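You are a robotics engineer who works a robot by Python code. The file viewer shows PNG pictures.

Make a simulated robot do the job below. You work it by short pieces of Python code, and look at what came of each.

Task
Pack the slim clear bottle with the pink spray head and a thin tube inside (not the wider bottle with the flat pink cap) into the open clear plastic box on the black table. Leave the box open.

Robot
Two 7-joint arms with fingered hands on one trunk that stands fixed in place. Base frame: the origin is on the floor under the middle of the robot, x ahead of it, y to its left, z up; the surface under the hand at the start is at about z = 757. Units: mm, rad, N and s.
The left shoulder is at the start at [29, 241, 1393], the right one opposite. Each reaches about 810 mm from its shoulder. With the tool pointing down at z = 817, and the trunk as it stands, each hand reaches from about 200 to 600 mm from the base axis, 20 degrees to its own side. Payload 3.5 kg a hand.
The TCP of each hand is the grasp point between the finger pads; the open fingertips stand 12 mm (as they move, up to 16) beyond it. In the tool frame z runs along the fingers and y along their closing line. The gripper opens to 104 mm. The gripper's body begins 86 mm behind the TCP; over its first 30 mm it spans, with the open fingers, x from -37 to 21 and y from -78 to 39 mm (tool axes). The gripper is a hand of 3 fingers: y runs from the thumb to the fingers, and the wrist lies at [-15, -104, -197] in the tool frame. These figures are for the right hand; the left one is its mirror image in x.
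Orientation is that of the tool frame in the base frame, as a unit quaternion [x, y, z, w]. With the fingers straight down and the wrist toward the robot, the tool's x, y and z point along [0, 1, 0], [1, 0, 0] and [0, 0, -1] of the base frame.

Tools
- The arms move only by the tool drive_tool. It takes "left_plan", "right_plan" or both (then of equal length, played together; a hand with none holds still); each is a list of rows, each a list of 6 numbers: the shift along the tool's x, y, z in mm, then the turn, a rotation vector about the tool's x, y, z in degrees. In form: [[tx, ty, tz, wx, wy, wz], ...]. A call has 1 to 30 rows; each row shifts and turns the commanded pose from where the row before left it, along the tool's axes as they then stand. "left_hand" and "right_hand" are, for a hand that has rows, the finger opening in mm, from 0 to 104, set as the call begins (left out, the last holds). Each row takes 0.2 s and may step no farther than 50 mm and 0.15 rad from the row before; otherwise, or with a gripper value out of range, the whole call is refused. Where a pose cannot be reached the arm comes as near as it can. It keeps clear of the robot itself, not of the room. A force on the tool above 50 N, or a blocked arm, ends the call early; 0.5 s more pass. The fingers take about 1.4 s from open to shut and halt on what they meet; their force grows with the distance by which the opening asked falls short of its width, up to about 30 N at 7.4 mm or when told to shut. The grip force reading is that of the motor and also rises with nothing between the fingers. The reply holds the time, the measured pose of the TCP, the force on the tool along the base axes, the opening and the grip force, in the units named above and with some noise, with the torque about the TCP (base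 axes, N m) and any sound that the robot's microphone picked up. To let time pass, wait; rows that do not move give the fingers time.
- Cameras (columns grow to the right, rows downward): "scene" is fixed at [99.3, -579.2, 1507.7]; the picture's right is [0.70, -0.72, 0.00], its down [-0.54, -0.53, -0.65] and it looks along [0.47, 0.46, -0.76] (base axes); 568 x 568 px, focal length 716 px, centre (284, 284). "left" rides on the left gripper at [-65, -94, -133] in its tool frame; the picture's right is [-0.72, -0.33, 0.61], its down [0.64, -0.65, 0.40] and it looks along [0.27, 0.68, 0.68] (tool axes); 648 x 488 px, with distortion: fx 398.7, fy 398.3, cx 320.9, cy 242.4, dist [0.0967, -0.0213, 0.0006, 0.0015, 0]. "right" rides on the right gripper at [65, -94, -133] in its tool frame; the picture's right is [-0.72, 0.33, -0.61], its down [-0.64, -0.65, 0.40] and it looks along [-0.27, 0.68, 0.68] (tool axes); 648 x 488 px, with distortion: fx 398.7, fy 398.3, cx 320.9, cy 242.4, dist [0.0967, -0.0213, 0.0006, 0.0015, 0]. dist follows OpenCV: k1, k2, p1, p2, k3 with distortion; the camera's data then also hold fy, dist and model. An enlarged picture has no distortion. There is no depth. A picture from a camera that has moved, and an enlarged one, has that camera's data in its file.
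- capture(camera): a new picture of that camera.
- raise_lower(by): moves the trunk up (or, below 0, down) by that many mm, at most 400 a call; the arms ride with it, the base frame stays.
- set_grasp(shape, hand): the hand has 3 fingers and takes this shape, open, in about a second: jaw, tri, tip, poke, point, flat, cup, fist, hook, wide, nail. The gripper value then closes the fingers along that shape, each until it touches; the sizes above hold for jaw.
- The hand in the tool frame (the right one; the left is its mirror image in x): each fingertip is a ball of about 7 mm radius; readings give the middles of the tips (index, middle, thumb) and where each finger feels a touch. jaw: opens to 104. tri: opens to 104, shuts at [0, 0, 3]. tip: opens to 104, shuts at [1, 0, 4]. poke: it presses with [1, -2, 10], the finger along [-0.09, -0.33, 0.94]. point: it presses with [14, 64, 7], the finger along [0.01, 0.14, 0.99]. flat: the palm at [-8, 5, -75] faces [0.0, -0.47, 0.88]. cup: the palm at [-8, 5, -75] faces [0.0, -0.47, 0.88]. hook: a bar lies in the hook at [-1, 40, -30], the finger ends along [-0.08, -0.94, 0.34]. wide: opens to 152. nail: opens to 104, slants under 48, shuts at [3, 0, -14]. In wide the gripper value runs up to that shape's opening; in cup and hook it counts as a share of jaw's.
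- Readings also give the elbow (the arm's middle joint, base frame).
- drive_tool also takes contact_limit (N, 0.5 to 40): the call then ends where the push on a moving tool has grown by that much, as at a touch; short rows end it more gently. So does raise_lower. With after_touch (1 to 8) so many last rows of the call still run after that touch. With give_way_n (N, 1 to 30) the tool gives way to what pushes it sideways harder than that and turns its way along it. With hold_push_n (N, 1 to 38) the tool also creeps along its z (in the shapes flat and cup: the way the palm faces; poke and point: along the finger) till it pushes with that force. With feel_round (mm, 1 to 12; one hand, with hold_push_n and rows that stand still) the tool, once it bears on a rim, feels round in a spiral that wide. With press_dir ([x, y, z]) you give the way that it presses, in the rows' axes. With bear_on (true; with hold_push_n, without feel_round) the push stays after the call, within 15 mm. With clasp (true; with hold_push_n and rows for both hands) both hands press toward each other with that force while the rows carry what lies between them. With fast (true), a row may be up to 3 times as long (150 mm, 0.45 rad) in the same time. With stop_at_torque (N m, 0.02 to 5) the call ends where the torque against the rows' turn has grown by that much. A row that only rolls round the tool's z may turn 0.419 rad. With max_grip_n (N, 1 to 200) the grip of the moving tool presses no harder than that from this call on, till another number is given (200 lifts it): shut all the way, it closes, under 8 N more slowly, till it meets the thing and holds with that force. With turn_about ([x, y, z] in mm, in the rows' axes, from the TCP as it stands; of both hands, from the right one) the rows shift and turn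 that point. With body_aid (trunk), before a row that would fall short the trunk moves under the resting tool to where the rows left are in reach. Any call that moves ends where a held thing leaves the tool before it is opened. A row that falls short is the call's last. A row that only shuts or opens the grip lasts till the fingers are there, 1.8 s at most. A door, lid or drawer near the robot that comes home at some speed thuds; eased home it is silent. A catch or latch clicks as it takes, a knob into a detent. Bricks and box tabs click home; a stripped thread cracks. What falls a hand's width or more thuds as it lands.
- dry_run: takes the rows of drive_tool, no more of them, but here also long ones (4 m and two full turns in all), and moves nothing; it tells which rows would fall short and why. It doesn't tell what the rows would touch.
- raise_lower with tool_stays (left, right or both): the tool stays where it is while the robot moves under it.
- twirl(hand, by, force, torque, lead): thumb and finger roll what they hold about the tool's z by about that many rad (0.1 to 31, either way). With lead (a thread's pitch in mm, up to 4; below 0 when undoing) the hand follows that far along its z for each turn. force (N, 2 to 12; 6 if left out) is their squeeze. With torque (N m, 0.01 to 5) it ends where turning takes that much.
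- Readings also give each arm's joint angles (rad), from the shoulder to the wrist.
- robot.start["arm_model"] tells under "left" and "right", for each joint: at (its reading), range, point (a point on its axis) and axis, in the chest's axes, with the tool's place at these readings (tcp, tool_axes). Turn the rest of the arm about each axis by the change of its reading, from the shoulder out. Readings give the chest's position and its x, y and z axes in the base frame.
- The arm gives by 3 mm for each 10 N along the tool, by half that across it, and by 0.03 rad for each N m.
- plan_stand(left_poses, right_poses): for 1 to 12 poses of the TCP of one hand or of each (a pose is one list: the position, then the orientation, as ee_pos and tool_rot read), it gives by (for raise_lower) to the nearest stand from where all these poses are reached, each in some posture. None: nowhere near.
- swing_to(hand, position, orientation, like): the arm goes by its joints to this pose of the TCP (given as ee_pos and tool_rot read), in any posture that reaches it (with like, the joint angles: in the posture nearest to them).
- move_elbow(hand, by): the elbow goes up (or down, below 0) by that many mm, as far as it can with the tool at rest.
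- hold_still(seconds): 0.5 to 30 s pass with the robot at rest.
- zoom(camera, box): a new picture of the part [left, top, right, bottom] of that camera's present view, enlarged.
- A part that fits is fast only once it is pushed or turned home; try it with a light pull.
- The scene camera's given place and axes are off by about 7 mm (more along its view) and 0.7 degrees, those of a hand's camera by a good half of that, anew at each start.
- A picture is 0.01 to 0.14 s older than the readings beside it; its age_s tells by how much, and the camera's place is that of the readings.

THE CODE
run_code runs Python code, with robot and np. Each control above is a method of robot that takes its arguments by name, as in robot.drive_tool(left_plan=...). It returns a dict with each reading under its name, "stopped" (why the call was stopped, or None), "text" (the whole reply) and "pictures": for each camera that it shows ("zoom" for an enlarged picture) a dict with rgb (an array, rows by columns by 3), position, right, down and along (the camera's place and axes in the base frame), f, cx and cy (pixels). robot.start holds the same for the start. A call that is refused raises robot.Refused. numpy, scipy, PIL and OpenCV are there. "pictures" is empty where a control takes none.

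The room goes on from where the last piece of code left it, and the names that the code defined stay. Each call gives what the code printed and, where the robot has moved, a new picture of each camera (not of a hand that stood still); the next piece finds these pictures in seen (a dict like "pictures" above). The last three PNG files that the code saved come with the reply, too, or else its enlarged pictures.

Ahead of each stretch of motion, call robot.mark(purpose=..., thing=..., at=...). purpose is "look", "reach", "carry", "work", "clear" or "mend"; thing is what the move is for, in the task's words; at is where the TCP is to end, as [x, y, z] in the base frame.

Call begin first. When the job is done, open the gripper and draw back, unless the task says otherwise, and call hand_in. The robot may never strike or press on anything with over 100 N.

Request:
begin()

```text
The code runs in /workdir/runs/start0.
clock: 0.0
left_ee_pos: [407.0, -52.5, 1112.2]
left_tool_rot: [0.707, 0.707, 0.0, 0.0]
left_ft_force: [0.1, -1.2, 0.2]
left_wrist_torque: [0.01, 0.0, -0.01]
left_finger_gap: 103.8
left_finger_force: 0.1
left_shape: jaw
left_fingertips: [[-5.8, 57.7, 2.7], [10.8, 59.0, 4.2], [0.4, -59.3, 2.0]]
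left_joint angles: [0.857, 0.007, -1.157, 1.841, 0.182, -1.902, 1.211]
left_elbow: [259.3, 215.8, 1197.0]
right_ee_pos: [247.8, -325.6, 1014.3]
right_tool_rot: [0.707, 0.707, 0.0, 0.001]
right_ft_force: [0.4, -0.6, -0.4]
right_wrist_torque: [-0.01, 0.0, 0.0]
right_finger_gap: 103.5
right_finger_force: 0.1
right_shape: jaw
right_fingertips: [[5.9, 58.0, 3.2], [-11.3, 59.2, 3.8], [-0.5, -59.3, 2.0]]
right_joint angles: [-0.733, 0.485, 0.302, 2.508, 0.417, -1.129, 0.246]
right_elbow: [-132.5, -388.2, 1184.2]
trunk travel left (down, up): [-487.0, 267.0]
chest position: [10.2, 0.8, 1392.5]
chest axes: [[0.9997, -0.0004, -0.0263], [0.0004, 1.0, 0.0], [0.0263, 0.0, 0.9997]]
at 0 s; pictures: scene, right, left
```

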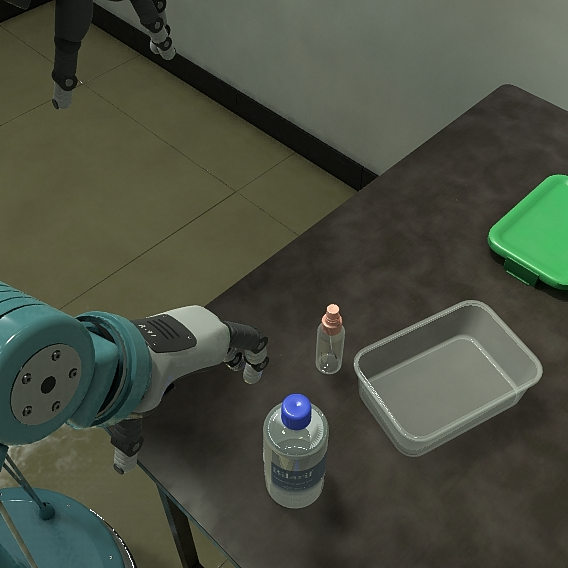

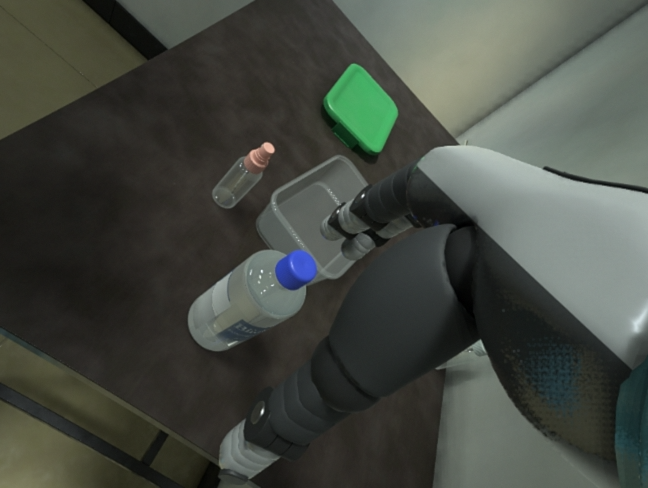

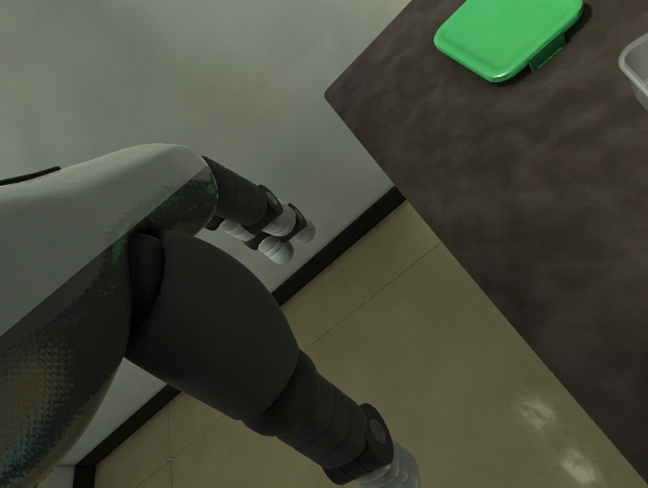

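```python
from PIL import Image
import json
print(robot.start.keys())
for k,v in robot.start['pictures'].items():
    print(k,{a:(b if a!='rgb' else b.shape) for a,b in v.items()})
print(robot.start['arm_model'])
z=robot.zoom(camera='scene',box=[280,280,400,400])
Z1=z['pictures']['zoom']
print({a:(b if a!='rgb' else b.shape) for a,b in Z1.items()})
Image.fromarray(Z1['rgb']).save('z1.png')
z=robot.zoom(camera='right',box=[190,120,310,240])
Z2=z['pictures']['zoom']
print({a:(b if a!='rgb' else b.shape) for a,b in Z2.items()})
Image.fromarray(Z2['rgb']).save('z2.png')
z=robot.zoom(camera='scene',box=[340,270,560,490])
Z3=z['pictures']['zoom']
Image.fromarray(Z3['rgb']).save('z3.png')
```

```text
dict_keys(['stopped', 'text', 'clock', 'left_ee_pos', 'left_tool_rot', 'left_ft_force', 'left_wrist_torque', 'left_finger_gap', 'left_finger_force', 'left_shape', 'left_fingertips', 'left_joint angles', 'left_elbow', 'right_ee_pos', 'right_tool_rot', 'right_ft_force', 'right_wrist_torque', 'right_finger_gap', 'right_finger_force', 'right_shape', 'right_fingertips', 'right_joint angles', 'right_elbow', 'trunk travel left (down, up)', 'chest position', 'chest axes', 'pictures', 'arm_model'])
scene {'position': array([  99.3, -579.2, 1507.7]), 'right': array([ 0.6975, -0.7166,  0.    ]), 'down': array([-0.542 , -0.5276, -0.6542]), 'along': array([ 0.4688,  0.4563, -0.7564]), 'f': 716.3, 'cx': 284.0, 'cy': 284.0, 'age_s': 0.041, 'rgb': (568, 568, 3)}
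right {'position': array([ 150.8, -261.9, 1147. ]), 'right': array([ 0.3274, -0.7188,  0.6133]), 'down': array([-0.6533, -0.6411, -0.4027]), 'along': array([ 0.6827, -0.2688, -0.6795]), 'f': 398.7, 'cx': 320.9, 'cy': 242.4, 'fy': 398.3, 'dist': array([ 0.0967, -0.0213,  0.0006,  0.0015,  0.    ]), 'model': 'radial', 'age_s': 0.028, 'rgb': (488, 648, 3)}
left {'position': array([ 312.4, -115.7, 1242.9]), 'right': array([-0.3272, -0.7191, -0.6131]), 'down': array([-0.6512,  0.6417, -0.4052]), 'along': array([ 0.6847,  0.2666, -0.6782]), 'f': 398.7, 'cx': 320.9, 'cy': 242.4, 'fy': 398.3, 'dist': array([ 0.0967, -0.0213,  0.0006,  0.0015,  0.    ]), 'model': 'radial', 'age_s': 0.028, 'rgb': (488, 648, 3)}
{'left': {'at': [0.85678, 0.00785, -1.15768, 1.84097, 0.18186, -1.90293, 1.21056], 'range': [[-1.15192, 2.96706], [-0.40143, 2.56563], [-2.56563, 2.56563], [0.03491, 2.51327], [-2.86234, 2.86234], [-2.00713, 2.00713], [-3.00197, 3.00197]], 'point': [[20.0, 173.5, 0.0], [20.0, 240.5, 0.0], [88.4, 241.2, -59.3], [255.6, 216.6, -188.9], [283.7, 130.9, -163.6], [294.4, -36.6, -76.0], [328.7, -36.6, -119.0]], 'axis': [[0.0, -1.0, 0.0], [0.6549, 0.0, 0.7557], [-0.7557, -0.0078, 0.6549], [-0.5975, -0.4014, -0.6942], [-0.0569, 0.8847, -0.4626], [-0.7323, -0.3519, -0.583], [-0.623, 0.0005, 0.7823]], 'slides': [False, False, False, False, False, False, False], 'tcp': [404.1, -51.7, -270.4], 'tool_axes': [[0.0008, 1.0, 0.0], [0.9996, -0.0008, 0.0267], [0.0267, 0.0, -0.9996]]}, 'right': {'at': [-0.73339, 0.48503, 0.30142, 2.50786, 0.41661, -1.12993, 0.24539], 'range': [[-1.15192, 2.96706], [-0.40143, 2.56563], [-2.56563, 2.56563], [0.03491, 2.51327], [-2.86234, 2.86234], [-2.00713, 2.00713], [-3.00197, 3.00197]], 'point': [[20.0, -173.5, 0.0], [20.0, -240.5, 0.0], [-33.6, -282.7, -59.5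], [-135.6, -388.7, -213.6], [-42.3, -383.1, -218.3], [138.0, -341.4, -178.2], [172.2, -341.4, -221.3]], 'axis': [[0.0, -1.0, 0.0], [-0.7429, 0.0, 0.6694], [-0.5922, -0.4662, -0.6572], [0.0775, -0.8448, 0.5295], [0.9522, 0.2202, 0.2119], [0.1905, -0.9699, 0.1518], [0.6224, -0.0003, -0.7827]], 'slides': [False, False, False, False, False, False, False], 'tcp': [247.5, -326.4, -372.7], 'tool_axes': [[-0.0003, 1.0, -0.0006], [0.9997, 0.0003, 0.026], [0.026, -0.0006, -0.9997]]}}
{'position': array([  99.3, -579.2, 1507.7]), 'right': array([ 0.6975, -0.7166,  0.    ]), 'down': array([-0.542 , -0.5276, -0.6542]), 'along': array([ 0.4688,  0.4563, -0.7564]), 'f': 3390.5, 'cx': 18.9, 'cy': 18.9, 'age_s': 0.041, 'rgb': (568, 568, 3)}
{'position': array([ 150.8, -261.9, 1147. ]), 'right': array([ 0.3274, -0.7188,  0.6133]), 'down': array([-0.6533, -0.6411, -0.4027]), 'along': array([ 0.6827, -0.2688, -0.6795]), 'f': 1632.8, 'cx': 611.9, 'cy': 497.5, 'age_s': 0.028, 'rgb': (488, 648, 3)}
at 0 s; pictures: z1.png, z2.png, z3.png
```

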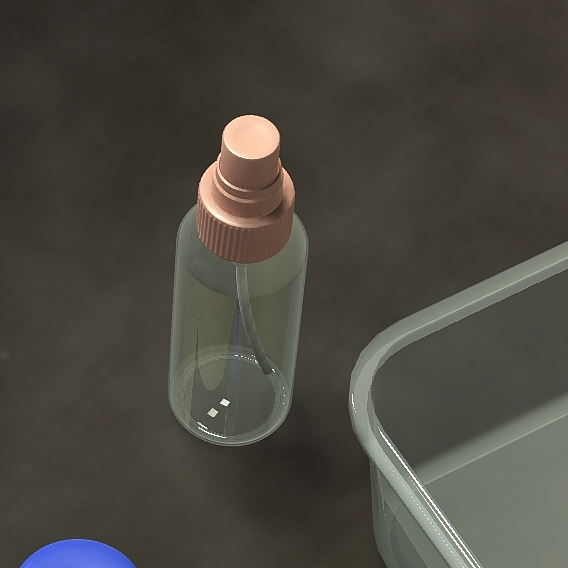

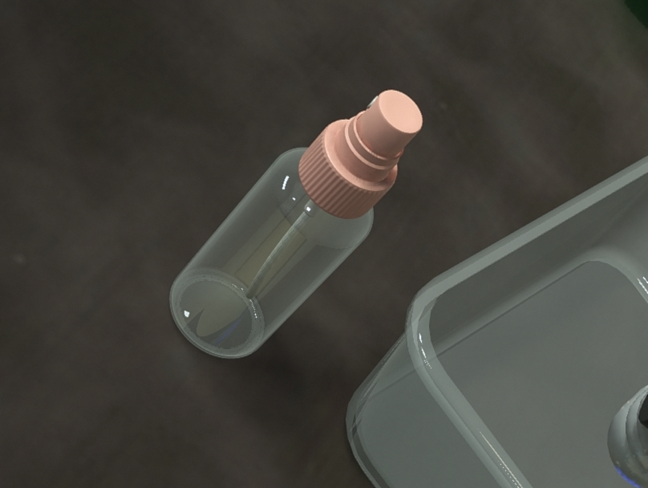

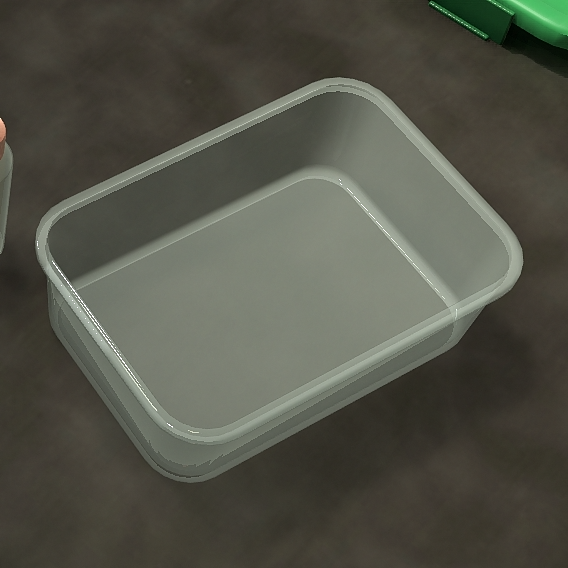

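```python
import cv2
from scipy.spatial.transform import Rotation as Rot
np.set_printoptions(precision=1,suppress=True)
def ray(P,u,v):
    if 'dist' in P and P.get('dist') is not None:
        K=np.array([[P['f'],0,P['cx']],[0,P.get('fy',P['f']),P['cy']],[0,0,1]])
        x,y=cv2.undistortPoints(np.array([[[u,v]]],float),K,np.array(P['dist']))[0,0]
    else:
        x=(u-P['cx'])/P['f'];y=(v-P['cy'])/P['f']
    d=P['along']+x*P['right']+y*P['down']
    return np.array(P['position']),d/np.linalg.norm(d)
def onz(P,u,v,z):
    o,d=ray(P,u,v);return o+d*(z-o[2])/d[2]
def tri(*obs):
    A=np.zeros((3,3));b=np.zeros(3);R=[]
    for P,u,v in obs:
        o,d=ray(P,u,v);M=np.eye(3)-np.outer(d,d);A+=M;b+=M@o;R.append((o,M))
    p=np.linalg.solve(A,b)
    return p,[round(float(np.linalg.norm(M@(p-o))),1) for o,M in R]
def proj(P,p):
    q=np.array(p,float)-P['position'];c=np.array([q@P['right'],q@P['down'],q@P['along']])
    if 'dist' in P and P.get('dist') is not None:
        K=np.array([[P['f'],0,P['cx']],[0,P.get('fy',P['f']),P['cy']],[0,0,1]])
        return cv2.projectPoints(c[None],np.zeros(3),np.zeros(3),K,np.array(P['dist']))[0].ravel()
    return np.array([P['cx']+P['f']*c[0]/c[2],P['cy']+P['f']*c[1]/c[2]])
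S0=robot.start['pictures']['scene'];R0=robot.start['pictures']['right'];L0=robot.start['pictures']['left']
print('top',tri((Z1,251,136),(Z2,400,112)))
print('base',tri((Z1,230,395),(Z2,217,312)))
print('blue',tri((S0,296,406),(R0,303,266)))
print('table corner',tri((S0,506,83),(L0,324,95)))
z=robot.zoom(camera='right',box=[240,130,400,290]);Z4=z['pictures']['zoom'];Image.fromarray(Z4['rgb']).save('z1.png')
z=robot.zoom(camera='right',box=[410,310,510,400]);Z5=z['pictures']['zoom'];Image.fromarray(Z5['rgb']).save('z2.png')
z=robot.zoom(camera='scene',box=[230,380,370,520]);Z6=z['pictures']['zoom'];Image.fromarray(Z6['rgb']).save('z3.png')
```

```text
top (array([ 500.8, -266.9,  865.1]), [9.8, 9.8])
base (array([ 496.7, -268.3,  761.1]), [9.9, 9.9])
blue (array([ 353.6, -344.7,  922.1]), [7.7, 7.7])
table corner (array([1173.6,  -88.4,  757.3]), [12.9, 12.9])
at 0 s; pictures: z1.png, z2.png, z3.png
```

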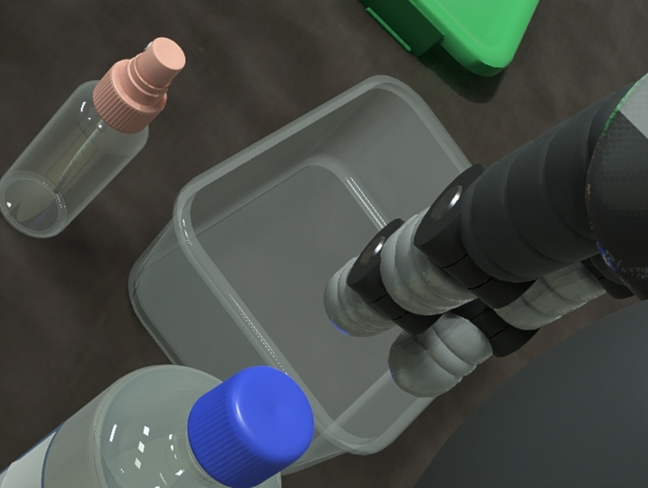

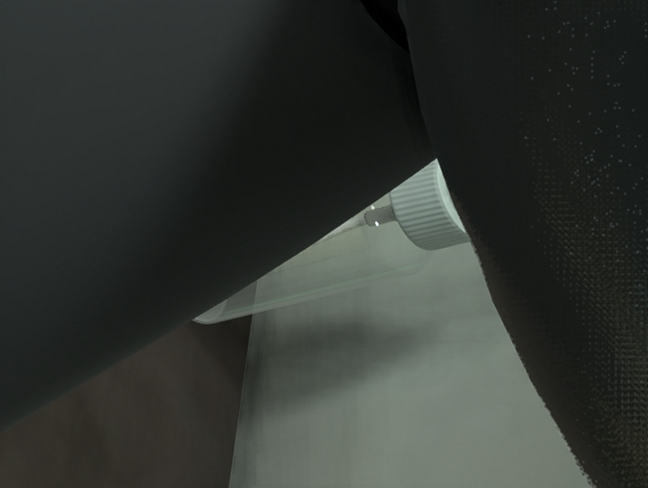

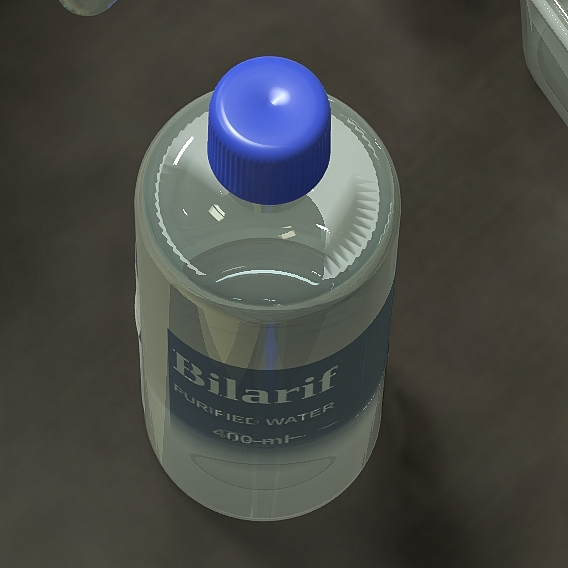

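```python
st=robot.start
def T(side,r=None):
    r=r or st
    return np.array(r[side+'_ee_pos'],float),Rot.from_quat(r[side+'_tool_rot']).as_matrix()
tips={}
for s in ['left','right']:
    p,R=T(s)
    tips[s]=[p+R@np.array(t) for t in st[s+'_fingertips']]
    print(s,tips[s],[proj(S0,t) for t in tips[s]])
from PIL import ImageDraw
def zz(cam,box,name,pts=()):
    P=robot.zoom(camera=cam,box=box)['pictures']['zoom']
    im=Image.fromarray(P['rgb']);d=ImageDraw.Draw(im)
    for t in pts:
        u,v=proj(P,t);r=7*P['f']/((t-P['position'])@P['along'])
        d.ellipse([u-r,v-r,u+r,v+r],outline=(255,0,0))
        print(name,round(u,1),round(v,1),round(r,1))
    im.save(name);return P
Za=zz('scene',[195,310,290,405],'z1.png',tips['right'][:2])
Zb=zz('scene',[80,410,175,505],'z2.png',tips['right'][2:])
Zc=zz('scene',[40,0,190,150],'z3.png',tips['left'])
```

```text
left [array([ 464.7,  -58.3, 1109.5]), array([ 466. ,  -41.7, 1108. ]), array([ 347.7,  -52.1, 1110.2])] [array([164.6,  69.8]), array([155.2,  64.1]), array([ 61.3, 117.7])]
right [array([ 305.8, -319.7, 1011.2]), array([ 307. , -336.9, 1010.6]), array([ 188.5, -326.1, 1012.2])] [array([233.2, 376.1]), array([248.7, 388. ]), array([123.6, 475.5])]
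z1.png 228.2 395.4 50.7
z1.png 321.2 466.4 51.3
z2.png 260.7 391.8 56.3
z3.png 471.7 264.3 26.7
z3.png 436.1 242.8 26.4
z3.png 80.6 445.6 28.9
at 0 s; pictures: z1.png, z2.png, z3.png
```

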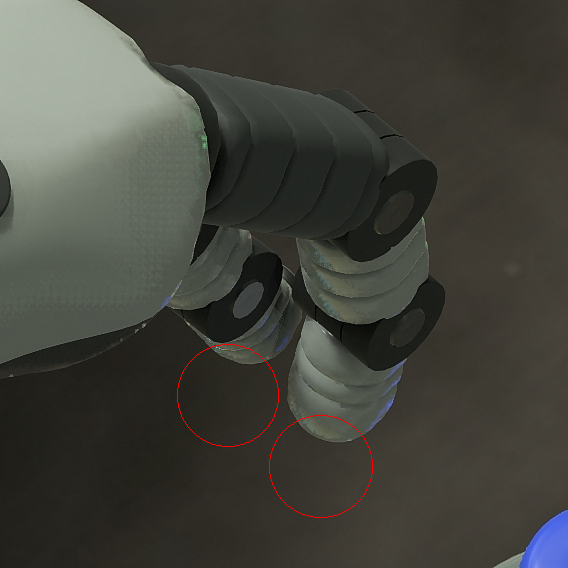

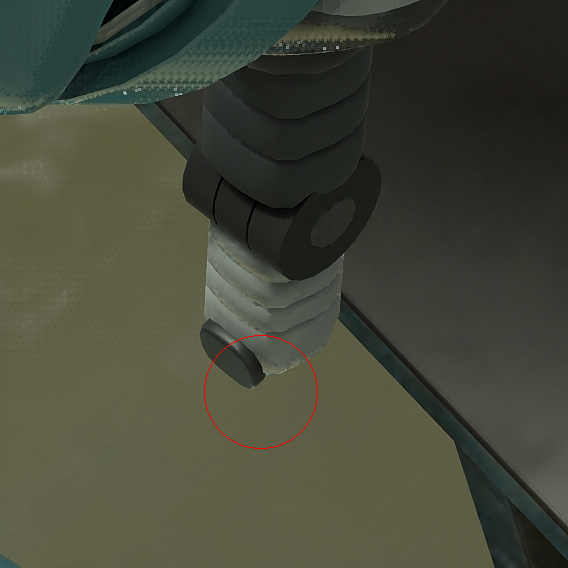

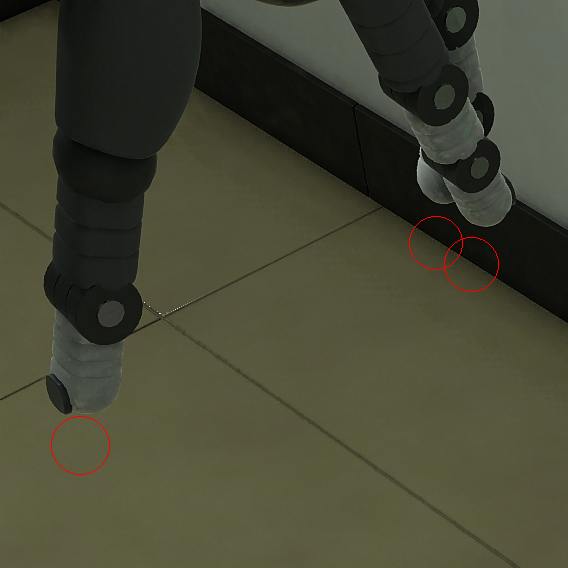

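```python
Zd=zz('scene',[470,200,568,298],'z1.png')
Ze=zz('right',[310,70,410,170],'z2.png')
Zf=zz('left',[480,0,648,125],'z3.png')
```

```text
at 0 s; pictures: z1.png, z2.png, z3.png
```

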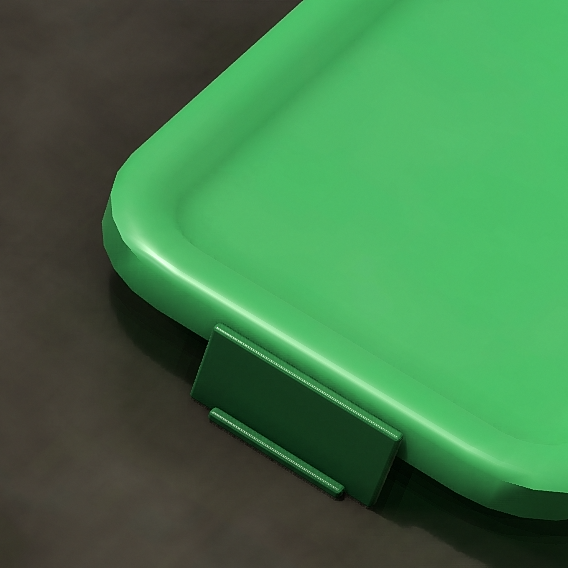

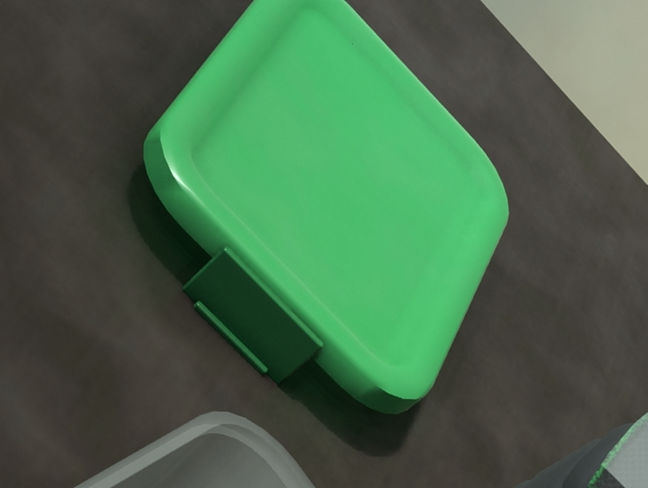

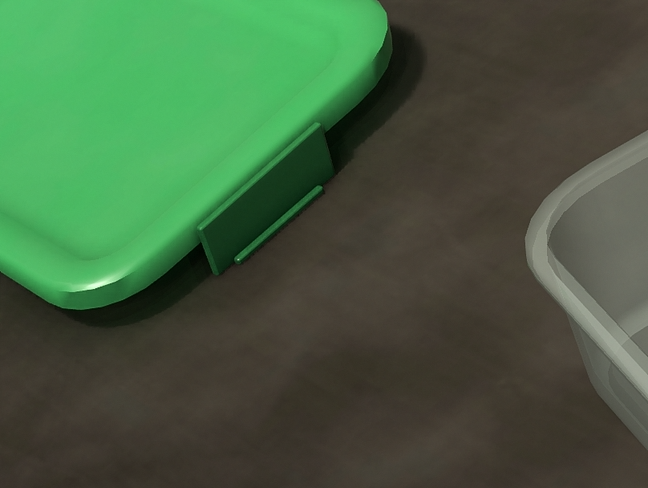

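```python
Zg=zz('right',[305,190,405,275],'z1.png',tips['right'][:2])
Zh=zz('right',[190,400,310,488],'z2.png',tips['right'][2:])
Zi=zz('left',[235,190,335,275],'z3.png',tips['left'][:2])
```

```text
z1.png 225.9 198.6 75.0
z1.png 352.7 310.5 73.0
z2.png 312.1 323.9 114.5
z3.png 427.5 210.1 76.2
z3.png 309.4 322.8 74.0
at 0 s; pictures: z1.png, z2.png, z3.png
```

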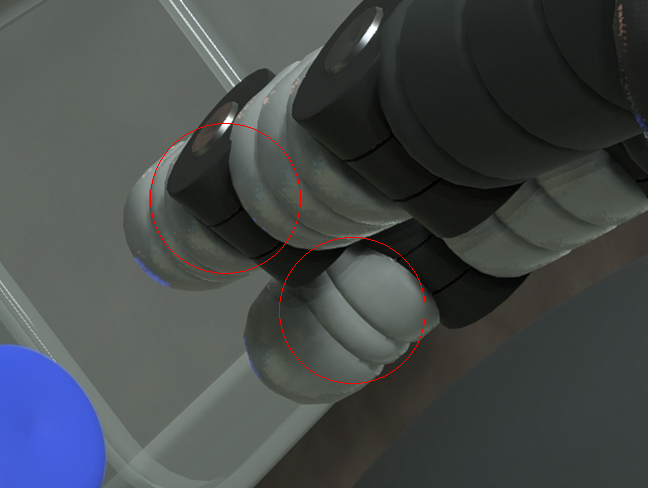

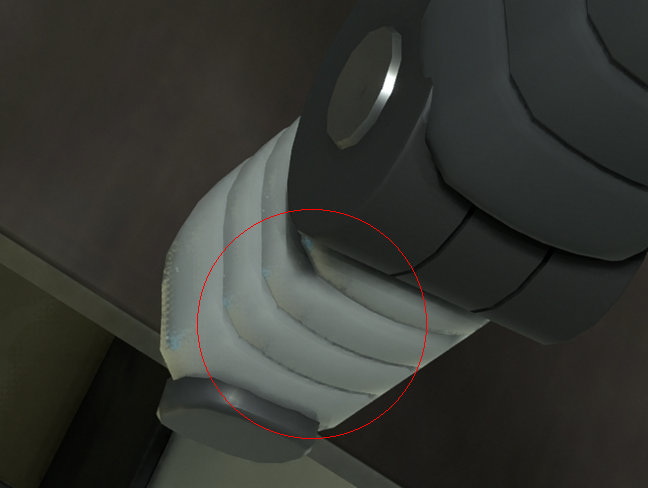

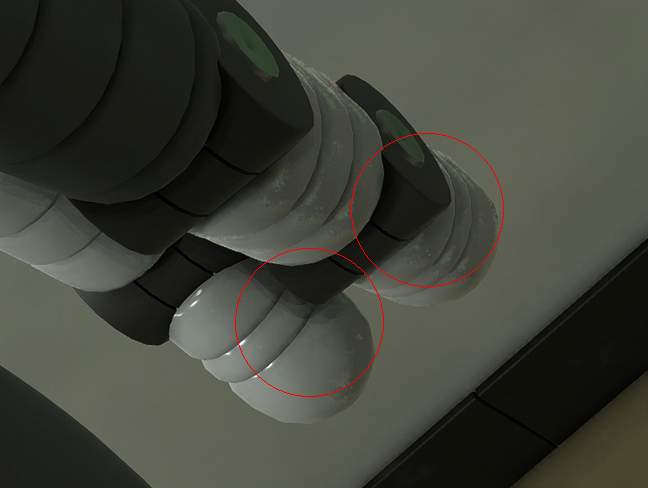

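```python
from scipy.optimize import least_squares
def corr(P,x):
    # x: shift (cam axes, mm), rotvec (cam axes, rad)
    B=np.stack([P['right'],P['down'],P['along']],1)
    Q=dict(P);Q['position']=np.array(P['position'])+B@x[:3]
    B2=B@Rot.from_rotvec(x[3:]).as_matrix()
    Q['right'],Q['down'],Q['along']=B2.T
    return Q
known=[('s',Za,(249,314),tips['right'][0],1.2),('s',Za,(339,391),tips['right'][1],1.2),('s',Zb,(275,322),tips['right'][2],2),
('s',Zc,(484,198),tips['left'][0],1.2),('s',Zc,(444,178),tips['left'][1],1.2),('s',Zc,(87,383),tips['left'][2],2),
('r',Zg,(197,216),tips['right'][0],1),('r',Zg,(317,331),tips['right'][1],1),('r',Zh,(278,310),tips['right'][2],2),
('l',Zi,(422,231),tips['left'][0],1),('l',Zi,(300,349),tips['left'][1],1)]
common={'top':[('s',Z1,(251,136),.5),('r',Z2,(400,112),.5)],
'base':[('s',Z1,(230,395),1),('r',Z2,(217,312),1)],
'blue':[('s',Z6,(270,101),1),('r',Z4,(272,411),1)],
'tabTL':[('s',Zd,(217,325),.7),('r',Ze,(225,248),.7),('l',Zf,(199,229),.7)],
'tabTR':[('s',Zd,(402,436),.7),('r',Ze,(322,345),.7),('l',Zf,(319,123),.7)],
'barL':[('s',Zd,(212,413),.7),('r',Ze,(197,304),.7),('l',Zf,(237,261),.7)],
'barR':[('s',Zd,(342,491),.7),('r',Ze,(266,372),.7),('l',Zf,(323,189),.7)],
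'tabBL':[('s',Zd,(191,397),.7),('r',Ze,(183,290),.7),('l',Zf,(217,276),.7)],
'corner':[('s',S0,(506,83),4),('l',L0,(323,95),4)]}
names=list(common)
def perp(P,uv,p):
    o,d=ray(P,*uv);q=p-o;return q-d*(q@d)
def res(x):
    c={'s':x[:6],'r':x[6:12],'l':x[12:18]};r=[]
    r+=list(c['s']/np.array([4,4,7,.008,.008,.008]))
    for k in 'rl': r+=list(c[k]/np.array([2.5,2.5,4,.006,.006,.006]))
    for k,P,uv,p,s in known: r+=list(perp(corr(P,c[k]),uv,p)/s)
    for i,n in enumerate(names):
        p=x[18+3*i:21+3*i]
        for k,P,uv,s in common[n]: r+=list(perp(corr(P,c[k]),uv,p)/s)
    t=x[18+3*names.index('top'):][:3];b=x[18+3*names.index('base'):][:3]
    r+=list((t-b)[:2]/1.0)
    return np.array(r)
x0=np.concatenate([np.zeros(18)]+[tri(*[(P,*uv) for k,P,uv,s in common[n]])[0] for n in names])
sol=least_squares(res,x0,x_scale=np.r_[[1,1,1,.002,.002,.002]*3,np.ones(len(x0)-18)])
x=sol.x;print(sol.cost)
cal={'s':x[:6],'r':x[6:12],'l':x[12:18]}
for k in cal: print(k,cal[k][:3],np.degrees(cal[k][3:]).round(2).tolist())
for i,n in enumerate(names): print(n,x[18+3*i:21+3*i])
print(sol.fun)
```

```text
8.877450846058194
s [-2.   3.6  6.4] [-0.81, -0.11, -0.2]
r [ 3.1 -1.2 -4.4] [0.25, -0.15, 0.16]
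l [ 0.  -1.3 -1.1] [0.24, 0.21, -0.19]
top [ 490.3 -270.3  869.3]
base [ 490.3 -270.6  760.9]
blue [ 350.3 -346.9  921.5]
tabTL [ 776.4 -336.1  783.5]
tabTR [ 776.4 -385.1  783.7]
barL [ 773.3 -343.2  761. ]
barR [ 772.8 -378.3  761.4]
tabBL [ 775.8 -336.3  759.3]
corner [1151.   -95.6  759.9]
[-0.5  0.9  0.9 -1.8 -0.2 -0.4  1.2 -0.5 -1.1  0.7 -0.4  0.5  0.  -0.5
 -0.3  0.7  0.6 -0.6 -0.1  0.2  0.1  0.6  0.3  0.4  0.4  0.6  0.4 -0.5
  0.2 -0.3  0.3 -0.2 -0.1 -0.   0.1  0.2 -0.4 -0.4 -0.3  0.1 -0.4  0.3
 -0.2 -0.3  0.1 -0.1  0.4  0.   0.2 -0.3  0.  -0.4 -0.5 -0.5  0.4  0.4
  0.5  0.   0.1  0.1 -0.1  0.2 -0.1 -0.2 -0.1 -0.1  0.2  0.1  0.1 -0.
 -0.1 -0.1  0.1 -0.   0.2 -0.1  0.1 -0.1 -0.2  0.2 -0.1 -0.1 -0.5  0.1
  0.2  0.3  0.1  0.3  0.   0.3 -0.   0.1 -0.1 -0.3 -0.1 -0.2 -0.3  0.2
 -0.2 -0.2 -0.1 -0.3  0.5 -0.1  0.5  0.5 -0.   0.4 -0.1  0.4 -0.2 -0.4
 -0.3 -0.2  0.1  0.   0.1 -0.1 -0.  -0.1 -0.   0.2]
at 0 s; pictures: none, as the robot has not moved
```

```python
cZ3=corr(Z3,cal['s']);cZ4=corr(Z4,cal['r']);cZ1=corr(Z1,cal['s']);cZ2=corr(Z2,cal['r']);cZ6=corr(Z6,cal['s']);cZf=corr(Zf,cal['l']);cZe=corr(Ze,cal['r'])
# outer rim outline points
rim=[(cZ3,p) for p in [(60,203),(150,159),(250,110),(310,82),(335,77),(370,86),(400,111),(450,168),(500,224),(521,252),(518,279),(495,299),(400,350),(300,404),(225,440),(195,443),(165,432),(120,378),(70,308),(40,262),(37,235)]]
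rim+=[(cZ4,p) for p in [(190,181),(260,138),(350,86),(380,75),(410,88),(450,136),(174,215),(180,250),(230,322),(345,452),(380,449),(420,412)]]
rim+=[(cZf,p) for p in [(640,135),(580,168),(545,198),(526,240),(535,275),(590,338),(640,395)]]
def sdr(p,c,a,hx,hy,r):
    q=Rot.from_euler('z',-a).apply(np.r_[p[:2]-c,0])[:2]
    d=np.abs(q)-np.array([hx,hy])+r
    return np.linalg.norm(np.maximum(d,0))+min(max(d),0)-r
def rr(x): return [sdr(onz(P,*uv,x[6]),x[:2],x[2],x[3],x[4],x[5]) for P,uv in rim]
s=least_squares(rr,[570,-400,-.2,100,70,20,825]);bx=s.x
print(bx,np.degrees(bx[2]),s.fun)
for n,uv in dict(farL=(318,170),nearL=(190,481),left=(50,320),right=(455,345),e1=(200,230),e2=(100,277),e3=(400,245),e4=(320,420),e5=(100,400)).items():
    p=onz(cZ3,*uv,759);print(n,p,Rot.from_euler('z',-bx[2]).apply(np.r_[p[:2]-bx[:2],0])[:2])
# bottle widths
def width(P,a,b,c):
    o,d1=ray(P,*a);o,d2=ray(P,*b);L=np.linalg.norm(np.array(c)-o)
    return L*np.arccos(d1@d2)
print('body',width(cZ1,(172,310),(302,320),[490,-270,800]),'collar',width(cZ1,(197,215),(295,220),[490,-270,840]),'head',width(cZ1,(222,140),(281,142),[490,-270,866]))
print('water',width(cZ6,(135,220),(400,220),[350,-347,880]))
for z in [758,770,790,810,820,830,835,840,850,860,869]: print(z,proj(cZ1,[490.3,-270.4,z]),proj(cZ2,[490.3,-270.4,z]))
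cS0=corr(S0,cal['s']);cR0=corr(R0,cal['r'])
for uv in [(140,465),(240,568),(215,300),(380,175)]: print('edge',onz(cS0,*uv,758))
print('far bottle',onz(corr(Z5,cal['r']),200,320,758))
```

```text
[ 551.4 -392.5   -0.3   97.1   66.4   27.7  818.9] -16.691084403762165 [-0.8 -0.1  0.8  0.6  0.7 -0.1 -0.5 -1.8 -2.7 -0.1  0.3  0.5  0.4  0.5
 -0.4  0.3  0.3 -0.3 -0.7 -1.6 -1.8 -1.1 -0.   0.4  0.3  1.3  2.  -0.7
  1.4  2.6  0.5 -1.2 -0.7  0.2  0.8  0.7 -0.3 -0.3  0.1  0.5]
farL [ 642.6 -364.1  759. ] [79.2 53.5]
nearL [ 465.6 -422.   759. ] [-73.7 -52.8]
left [ 484.7 -325.5  759. ] [-83.2  45. ]
right [ 604.9 -466.9  759. ] [ 72.6 -55.9]
e1 [ 573.4 -344.4  759. ] [ 7.2 52.5]
e2 [ 519.1 -327.   759. ] [-49.8  53.4]
e3 [ 633.6 -417.9  759. ] [86.  -0.7]
e4 [ 529.8 -445.1  759. ] [ -5.7 -56.6]
e5 [ 468.7 -368.7  759. ] [-86.1  -0.9]
body 32.748939051631766 collar 23.767847594158134 head 13.95593454717803
water 63.09243711503304
758 [228.9 400.4] [211.9 316. ]
770 [231.1 374.6] [229.5 296.9]
790 [234.9 330.3] [260.1 263.6]
810 [238.9 284.3] [292.4 228.4]
820 [240.9 260.8] [309.3 210. ]
830 [243.  236.7] [326.7 191.1]
835 [244.  224.6] [335.7 181.4]
840 [245.1 212.3] [344.7 171.6]
850 [247.3 187.3] [363.2 151.5]
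860 [249.4 161.9] [382.3 130.7]
869 [251.5 138.7] [399.9 111.5]
edge [ 243.7 -210.2  758. ]
edge [ 244.6 -372.   758. ]
edge [460.8 -94.1 758. ]
edge [807.1 -91.5 758. ]
far bottle [ 508.  -679.2  758. ]
at 0 s; pictures: none, as the robot has not moved
```

```python
cZc=corr(Zc,cal['s']);cZa=corr(Za,cal['s']);cZb=corr(Zb,cal['s'])
def ontool(P,uv,side,xpl,r=None):
    p,R=T(side,r);o,d=ray(P,*uv);o=R.T@(o-p);d=R.T@d
    return o+d*(xpl-o[0])/d[0]
print('L idx PIP',ontool(cZc,(444,97),'left',-14),'DIP',ontool(cZc,(480,168),'left',-13),'thumb IP',ontool(cZc,(111,313),'left',-9))
print('R mid PIP',ontool(cZa,(395,212),'right',-19),'DIP',ontool(cZa,(407,327),'right',-18),'thumb IP',ontool(cZb,(333,222),'right',-9))
AM=st['arm_model']['right']
q_at=np.array(AM['at']);qr=np.array(AM['range']);Pt=np.array(AM['point']);Ax=np.array(AM['axis']);Ax/=np.linalg.norm(Ax,axis=1)[:,None]
Rt0=Rot.from_matrix(np.array(AM['tool_axes']).T).as_matrix();tcp0=np.array(AM['tcp'])
Cp0=np.array(st['chest position']);CR0=Rot.from_matrix(np.array(st['chest axes']).T).as_matrix()
def rod(a,t):
    K=np.array([[0,-a[2],a[1]],[a[2],0,-a[0]],[-a[1],a[0],0]]);return np.eye(3)+np.sin(t)*K+(1-np.cos(t))*K@K
def fk(q,Cp=Cp0,CR=CR0):
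    R=CR.copy();t=np.array(Cp,float);pts=[];axs=[]
    for i in range(7):
        pts.append(R@Pt[i]+t);axs.append(R@Ax[i])
        Ri=rod(Ax[i],q[i]-q_at[i]);t=t+R@(Pt[i]-Ri@Pt[i]);R=R@Ri
    return R@tcp0+t,R@Rt0,np.array(pts),np.array(axs)
def ik(p,R,q0,Cp=Cp0,CR=CR0,n=60):
    q=np.array(q0,float)
    for it in range(n):
        pp,RR,pts,axs=fk(q,Cp,CR)
        e=np.r_[(p-pp)/200,Rot.from_matrix(R@RR.T).as_rotvec()]
        if np.linalg.norm(e)<1e-3:break
        J=np.r_[np.cross(axs,pp-pts).T/200,axs.T]
        free=np.ones(7)
        for k in range(3):
            Jf=J*free;dq=Jf.T@np.linalg.solve(Jf@Jf.T+1e-3*np.eye(6),e)
            bad=((q+dq<qr[:,0])&(dq<0)&(q<qr[:,0]+1e-6))|((q+dq>qr[:,1])&(dq>0)&(q>qr[:,1]-1e-6))
            if not bad.any():break
            free[bad]=0
        dq*=min(1,.3/np.abs(dq).max());q=np.clip(q+dq,qr[:,0],qr[:,1])
    return q,np.linalg.norm(e)
print(fk(q_at)[:3])
def ori(case,psi,pitch):
    psi,pitch=np.radians([psi,pitch]);h=np.array([np.cos(psi),np.sin(psi),0]);up=np.array([0,0,1.])
    z=h*np.cos(pitch)-up*np.sin(pitch);x=(h*np.sin(pitch)+up*np.cos(pitch))*(1 if case=='A' else -1)
    return np.stack([x,np.cross(z,x),z],1)
def pose(p,R): return list(map(float,p))+Rot.from_matrix(R).as_quat().tolist()
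BOT=np.array([490.3,-270.4]);BC=bx[:2];BA=bx[2]
for case,psi,th,phi in [('A',110,163,40),('A',110,140,40),('B',-50,-17,25),('B',-50,-45,25),('B',-80,163,30),('B',-80,190,30),('A',-40,-17,25)]:
    u=np.array([np.cos(np.radians(th)),np.sin(np.radians(th))])
    g=pose(np.r_[BOT,812],ori(case,psi,phi));pl=pose(np.r_[BC,779],ori(case,th,phi+90))
    o=[]
    for ps in ([g],[pl],[g,pl]):
        r=robot.plan_stand(right_poses=ps);o.append(r['text'])
    print(case,psi,th,phi,o)
```

```text
L idx PIP [-14.   45.  -34.8] DIP [-13.   53.4 -11.4] thumb IP [ -9.  -53.  -18.5]
R mid PIP [-19.   63.5 -39.9] DIP [-18.   65.6 -10.4] thumb IP [ -9.  -52.  -22.1]
(array([ 247.7, -325.7, 1013.4]), array([[ 0.,  1., -0.],
       [ 1., -0., -0.],
       [-0., -0., -1.]]), array([[  30.1, -172.7, 1392. ],
       [  30.1, -239.7, 1392. ],
       [ -25.1, -281.9, 1333.9],
       [-131.1, -387.8, 1182.5],
       [ -38. , -382.3, 1175.4],
       [ 143.3, -340.7, 1210.7],
       [ 176.4, -340.7, 1166.7]]))
A 110 163 40 ['by: -300.0', 'by: -300.0', 'by: -300.0']
A 110 140 40 ['by: -300.0', 'by: -200.0', 'by: -300.0']
B -50 -17 25 ['by: -100.0', 'by: -400.0', 'by: None']
B -50 -45 25 ['by: -100.0', 'by: -400.0', 'by: -300.0']
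B -80 163 30 ['by: -200.0', 'by: -300.0', 'by: -200.0']
B -80 190 30 ['by: -200.0', 'by: -200.0', 'by: -200.0']
A -40 -17 25 ['by: -400.0', 'by: -400.0', 'by: -400.0']
at 0 s; pictures: scene
```

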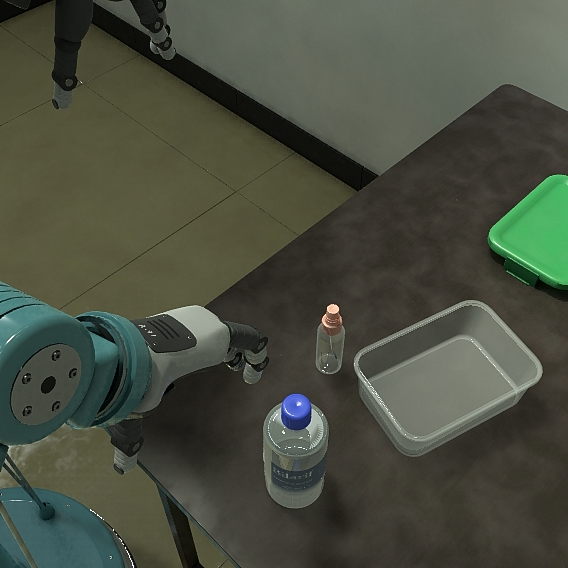

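```python
from scipy.spatial.transform import Slerp
WB=np.array([350.3,-346.9])
def d_water(p):
    r=np.linalg.norm(p[:2]-WB)
    d1=np.hypot(max(r-32,0),max(p[2]-895,0));d2=np.hypot(max(r-15,0),max(p[2]-923,0))
    return min(d1,d2)
def armclear(q,Cp,CR=CR0):
    p,R,pts,_=fk(q,Cp,CR)
    S=[(pts[3]+(pts[5]-pts[3])*t,55) for t in np.linspace(0,1,9)]
    S+=[(pts[6],45),(p+R@[-12,-50,-125],35),(p+R@[65,-94,-133],30),(p+R@[-8,-20,-95],35)]
    return min(d_water(c)-r for c,r in S),min(c[2]-758-r for c,r in S)
def interp(p0,R0_,p1,R1,n):
    sl=Slerp([0,1],Rot.from_matrix([R0_,R1]))
    return [(p0+(p1-p0)*t,sl(t).as_matrix()) for t in np.linspace(0,1,n+1)[1:]]
def track(q,poses,Cp,CR=CR0):
    Q=[];em=0
    for p,R in poses:
        q,e=ik(p,R,q,Cp,CR);Q.append(q);em=max(em,e)
    return np.array(Q),em
pS,RS=T('right')
np.set_printoptions(precision=2,suppress=True,linewidth=200)
for dz in (-220,-300):
  Cp=Cp0+[0,0,dz]
  for case,psi,th,phi in [('A',110,163,40),('A',100,150,40),('A',90,150,45),('A',60,150,40),('B',-50,-40,25),('B',-80,163,30),('B',-80,180,30),('B',-100,175,35),('B',-90,170,40)]:
    u=np.array([np.cos(np.radians(th)),np.sin(np.radians(th))])
    Rg=ori(case,psi,phi);Rp=ori(case,th,phi+90);pg=np.r_[BOT,812];pp=np.r_[BC-10*u,779]
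    Q0,e0=track(q_at,interp(pS,RS,pg+[0,0,-dz],Rg,15),Cp0)
    qg=Q0[-1]
    Q1,e1=track(qg,interp(pg,Rg,pg+[0,0,80],Rg,3)+interp(pg+[0,0,80],Rg,pp+[0,0,100],Rp,15)+interp(pp+[0,0,100],Rp,pp,Rp,4),Cp)
    print(dz,case,psi,th,phi,'err %.3f %.3f'%(e0,e1),'rot',round(np.degrees(Rot.from_matrix(Rg@RS.T).magnitude())),round(np.degrees(Rot.from_matrix(Rg@Rp.T).magnitude())),'clear',np.round(np.min([armclear(q,Cp) for q in [qg]+list(Q1)],0)))
    print('    ',qg,Q1[-1],'elb',fk(qg,Cp)[2][3].round(),fk(Q1[-1],Cp)[2][3].round())
```

```text
-220 A 110 163 40 err 0.000 0.000 rot 54 101 clear [13. 51.]
     [ 0.51  0.53 -0.08  1.05  1.53 -1.36 -0.35] [ 0.4   0.65 -0.15  1.24  1.32 -0.91 -1.83] elb [ 177. -391.  954.] [ 144. -420.  957.]
-220 A 100 150 40 err 0.000 0.000 rot 51 100 clear [ 9. 51.]
     [ 0.35  0.52  0.01  1.27  1.45 -1.23 -0.17] [ 0.34  0.71 -0.26  1.39  1.07 -0.71 -1.37] elb [ 141. -390.  934.] [ 129. -430.  958.]
-220 A 90 150 45 err 0.000 0.000 rot 45 104 clear [ 1. 39.]
     [ 0.22  0.49  0.06  1.51  1.23 -1.11  0.07] [ 0.3   0.74 -0.29  1.43  1.04 -0.59 -1.35] elb [ 109. -384.  918.] [ 118. -436.  959.]
-220 A 60 150 40 err 0.000 0.000 rot 58 120 clear [-45.  51.]
     [-0.01  0.2   0.22  1.84  0.68 -0.92  0.57] [ 0.36  0.76 -0.33  1.39  1.1  -0.66 -1.33] elb [  49. -307.  877.] [ 130. -440.  968.]
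-220 B -50 -40 25 err 0.000 0.263 rot 75 90 clear [36. 21.]
     [ 0.07  0.46 -0.53  1.93 -0.59 -0.93 -0.2 ] [ 1.    0.51 -0.19  0.4   1.14 -1.6  -1.21] elb [  66. -360.  896.] [ 265. -384. 1045.]
-220 B -80 163 30 err 0.000 0.000 rot 61 137 clear [27. 34.]
     [ 0.31  0.24 -0.65  1.7  -0.75 -1.46  0.06] [ 0.56 -0.07  0.19  1.21 -0.89 -1.37  1.91] elb [ 136. -295.  894.] [ 208. -224.  927.]
-220 B -80 180 30 err 0.000 0.000 rot 61 126 clear [ 5. 34.]
     [ 0.31  0.24 -0.65  1.7  -0.75 -1.46  0.06] [ 0.45 -0.06  0.24  1.4  -0.71 -1.2   1.56] elb [ 136. -295.  894.] [ 178. -229.  908.]
-220 B -100 175 35 err 0.000 0.000 rot 56 117 clear [ 2. 47.]
     [ 0.48  0.12 -0.65  1.46 -0.75 -1.71  0.26] [ 0.41 -0.01  0.14  1.4  -0.73 -1.22  1.78] elb [ 183. -258.  911.] [ 170. -241.  903.]
-220 B -90 170 40 err 0.000 0.000 rot 50 126 clear [ 8. 54.]
     [ 0.39  0.2  -0.61  1.66 -0.63 -1.6   0.16] [ 0.4  -0.05  0.15  1.38 -0.83 -1.18  1.93] elb [ 159. -285.  901.] [ 166. -231.  902.]
-300 A 110 163 40 err 0.000 0.000 rot 54 101 clear [ 8. 51.]
     [ 0.52  0.6  -0.06  1.29  1.54 -1.43 -0.11] [ 0.43  0.75 -0.13  1.44  1.28 -1.03 -1.6 ] elb [ 174. -409.  887.] [ 144. -443.  898.]
-300 A 100 150 40 err 0.000 0.000 rot 51 100 clear [ 6. 51.]
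     [ 0.38  0.59  0.04  1.48  1.44 -1.31  0.07] [ 0.39  0.8  -0.22  1.58  1.03 -0.88 -1.18] elb [ 145. -408.  868.] [ 132. -452.  902.]
-300 A 90 150 45 err 0.000 0.000 rot 45 104 clear [-6. 39.]
     [ 0.28  0.55  0.1   1.7   1.21 -1.25  0.29] [ 0.33  0.82 -0.22  1.62  0.98 -0.78 -1.17] elb [ 121. -401.  852.] [ 120. -455.  899.]
-300 A 60 150 40 err 0.000 0.000 rot 58 120 clear [-45. -10.]
     [ 0.07  0.25  0.24  2.04  0.63 -1.15  0.75] [ 0.39  0.81 -0.23  1.58  1.04 -0.87 -1.17] elb [  71. -322.  803.] [ 132. -455.  904.]
-300 B -50 -40 25 err 0.016 0.153 rot 75 90 clear [19. 14.]
     [ 0.16  0.51 -0.51  2.15 -0.4  -1.15 -0.36] [ 1.32  0.5  -0.16  0.03  0.98 -1.63 -1.3 ] elb [  91. -374.  827.] [ 295. -380. 1046.]
-300 B -80 163 30 err 0.017 0.000 rot 61 137 clear [18. 17.]
     [ 0.43  0.29 -0.67  1.89 -0.65 -1.67 -0.1 ] [ 0.62 -0.07  0.17  1.41 -0.87 -1.55  1.73] elb [ 166. -308.  830.] [ 221. -222.  857.]
-300 B -80 180 30 err 0.017 0.000 rot 61 126 clear [-4. 17.]
     [ 0.43  0.29 -0.67  1.89 -0.65 -1.67 -0.1 ] [ 0.52 -0.07  0.23  1.59 -0.7  -1.4   1.4 ] elb [ 166. -308.  830.] [ 197. -225.  840.]
-300 B -100 175 35 err 0.015 0.000 rot 56 117 clear [ 2. 21.]
     [ 0.6   0.17 -0.68  1.65 -0.67 -1.91  0.11] [ 0.49 -0.07  0.2   1.59 -0.74 -1.38  1.56] elb [ 211. -274.  851.] [ 189. -225.  834.]
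-300 B -90 170 40 err 0.012 0.000 rot 50 126 clear [ 6. 16.]
     [ 0.52  0.25 -0.64  1.83 -0.54 -1.81  0.04] [ 0.45 -0.04  0.13  1.59 -0.78 -1.38  1.75] elb [ 192. -299.  843.] [ 181. -232.  829.]
at 0 s; pictures: none, as the robot has not moved
```

```python
def topview(P,z=758,xr=(150,950),yr=(-950,0),s=1.6):
    xs=np.arange(xr[1],xr[0],-s);ys=np.arange(yr[1],yr[0],-s)
    X,Y=np.meshgrid(xs,ys,indexing='ij');q=np.stack([X,Y,np.full_like(X,z)],-1)-P['position']
    c=np.stack([q@P['right'],q@P['down'],q@P['along']],-1);a=c[...,0]/c[...,2];b=c[...,1]/c[...,2]
    r2=a*a+b*b;k=1
    if P.get('dist') is not None:k=1+P['dist'][0]*r2+P['dist'][1]*r2*r2
    u=P['cx']+P['f']*a*k;v=P['cy']+P['f']*b*k;u[(c[...,2]<=0)|(r2>2)]=-10
    im=cv2.remap(P['rgb'],u.astype('f'),v.astype('f'),cv2.INTER_LINEAR)
    im=np.clip(im*1.6,0,255).astype('uint8')
    for x in range(200,xr[1],100): cv2.line(im,(0,int((xr[1]-x)/s)),(8,int((xr[1]-x)/s)),(255,255,0));cv2.putText(im,str(x),(10,int((xr[1]-x)/s)+4),0,.35,(255,255,0))
    for y in range(-900,yr[1],100): cv2.line(im,(int((yr[1]-y)/s),0),(int((yr[1]-y)/s),8),(255,255,0));cv2.putText(im,str(y),(int((yr[1]-y)/s)-15,20),0,.35,(255,255,0))
    return im
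Image.fromarray(np.concatenate([topview(cS0),topview(cR0)],1)).save('top.png')
def rows_between(p0,R0_,poses):
    rows=[];p,R=np.array(p0,float),R0_
    for p1,R1 in poses:
        rows.append(list(map(float,np.r_[R.T@(p1-p),np.degrees(Rot.from_matrix(R.T@R1).as_rotvec())])));p,R=p1,R1
    return rows
Rg=ori('A',122,42)
for zt in (1100,1000,950,900,820):
    r=robot.dry_run(right_plan=rows_between(pS,RS,interp(pS,RS,np.r_[BOT,zt],Rg,10)))
    print(zt,r['text'],[k for k in r])
```

```text
1100 every row is in reach
right fingertips at the last pose, as now bent (base frame): [[536.0, -235.0, 1102.0], [542.0, -244.0, 1088.0], [439.0, -301.0, 1098.0]] ['stopped', 'text', 'every row is in reach', 'right fingertips at the last pose, as now bent (base frame)', 'pictures']
1000 every row is in reach
right fingertips at the last pose, as now bent (base frame): [[535.0, -235.0, 1002.0], [542.0, -244.0, 988.0], [439.0, -301.0, 998.0]] ['stopped', 'text', 'every row is in reach', 'right fingertips at the last pose, as now bent (base frame)', 'pictures']
950 right hand would fall short: row 10 (row 10: the arm is stretched; short by 11.0 mm and 0.035 rad; the last pose is in reach with the trunk moved by -100.0 mm; with body_aid the robot looks for a place from which the rows are in reach)
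right fingertips at the last pose, as now bent (base frame): [[535.0, -235.0, 952.0], [542.0, -244.0, 938.0], [439.0, -301.0, 948.0]] ['stopped', 'text', 'right hand would fall short', 'right fingertips at the last pose, as now bent (base frame)', 'pictures']
900 right hand would fall short: row 10 (row 10: the arm is stretched; short by 28.0 mm and 0.105 rad; the last pose is in reach with the trunk moved by -150.0 mm; with body_aid the robot looks for a place from which the rows are in reach)
right fingertips at the last pose, as now bent (base frame): [[535.0, -235.0, 902.0], [542.0, -243.0, 889.0], [439.0, -301.0, 898.0]] ['stopped', 'text', 'right hand would fall short', 'right fingertips at the last pose, as now bent (base frame)', 'pictures']
820 right hand would fall short: row 9, 10 (row 9: the arm is stretched; short by 30.0 mm and 0.087 rad; the last pose is in reach with the trunk moved by -200.0 mm; with body_aid the robot looks for a place from which the rows are in reach)
right fingertips at the last pose, as now bent (base frame): [[535.0, -235.0, 822.0], [541.0, -243.0, 809.0], [438.0, -301.0, 818.0]] ['stopped', 'text', 'right hand would fall short', 'right fingertips at the last pose, as now bent (base frame)', 'pictures']
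at 0 s; pictures: scene, top.png
```

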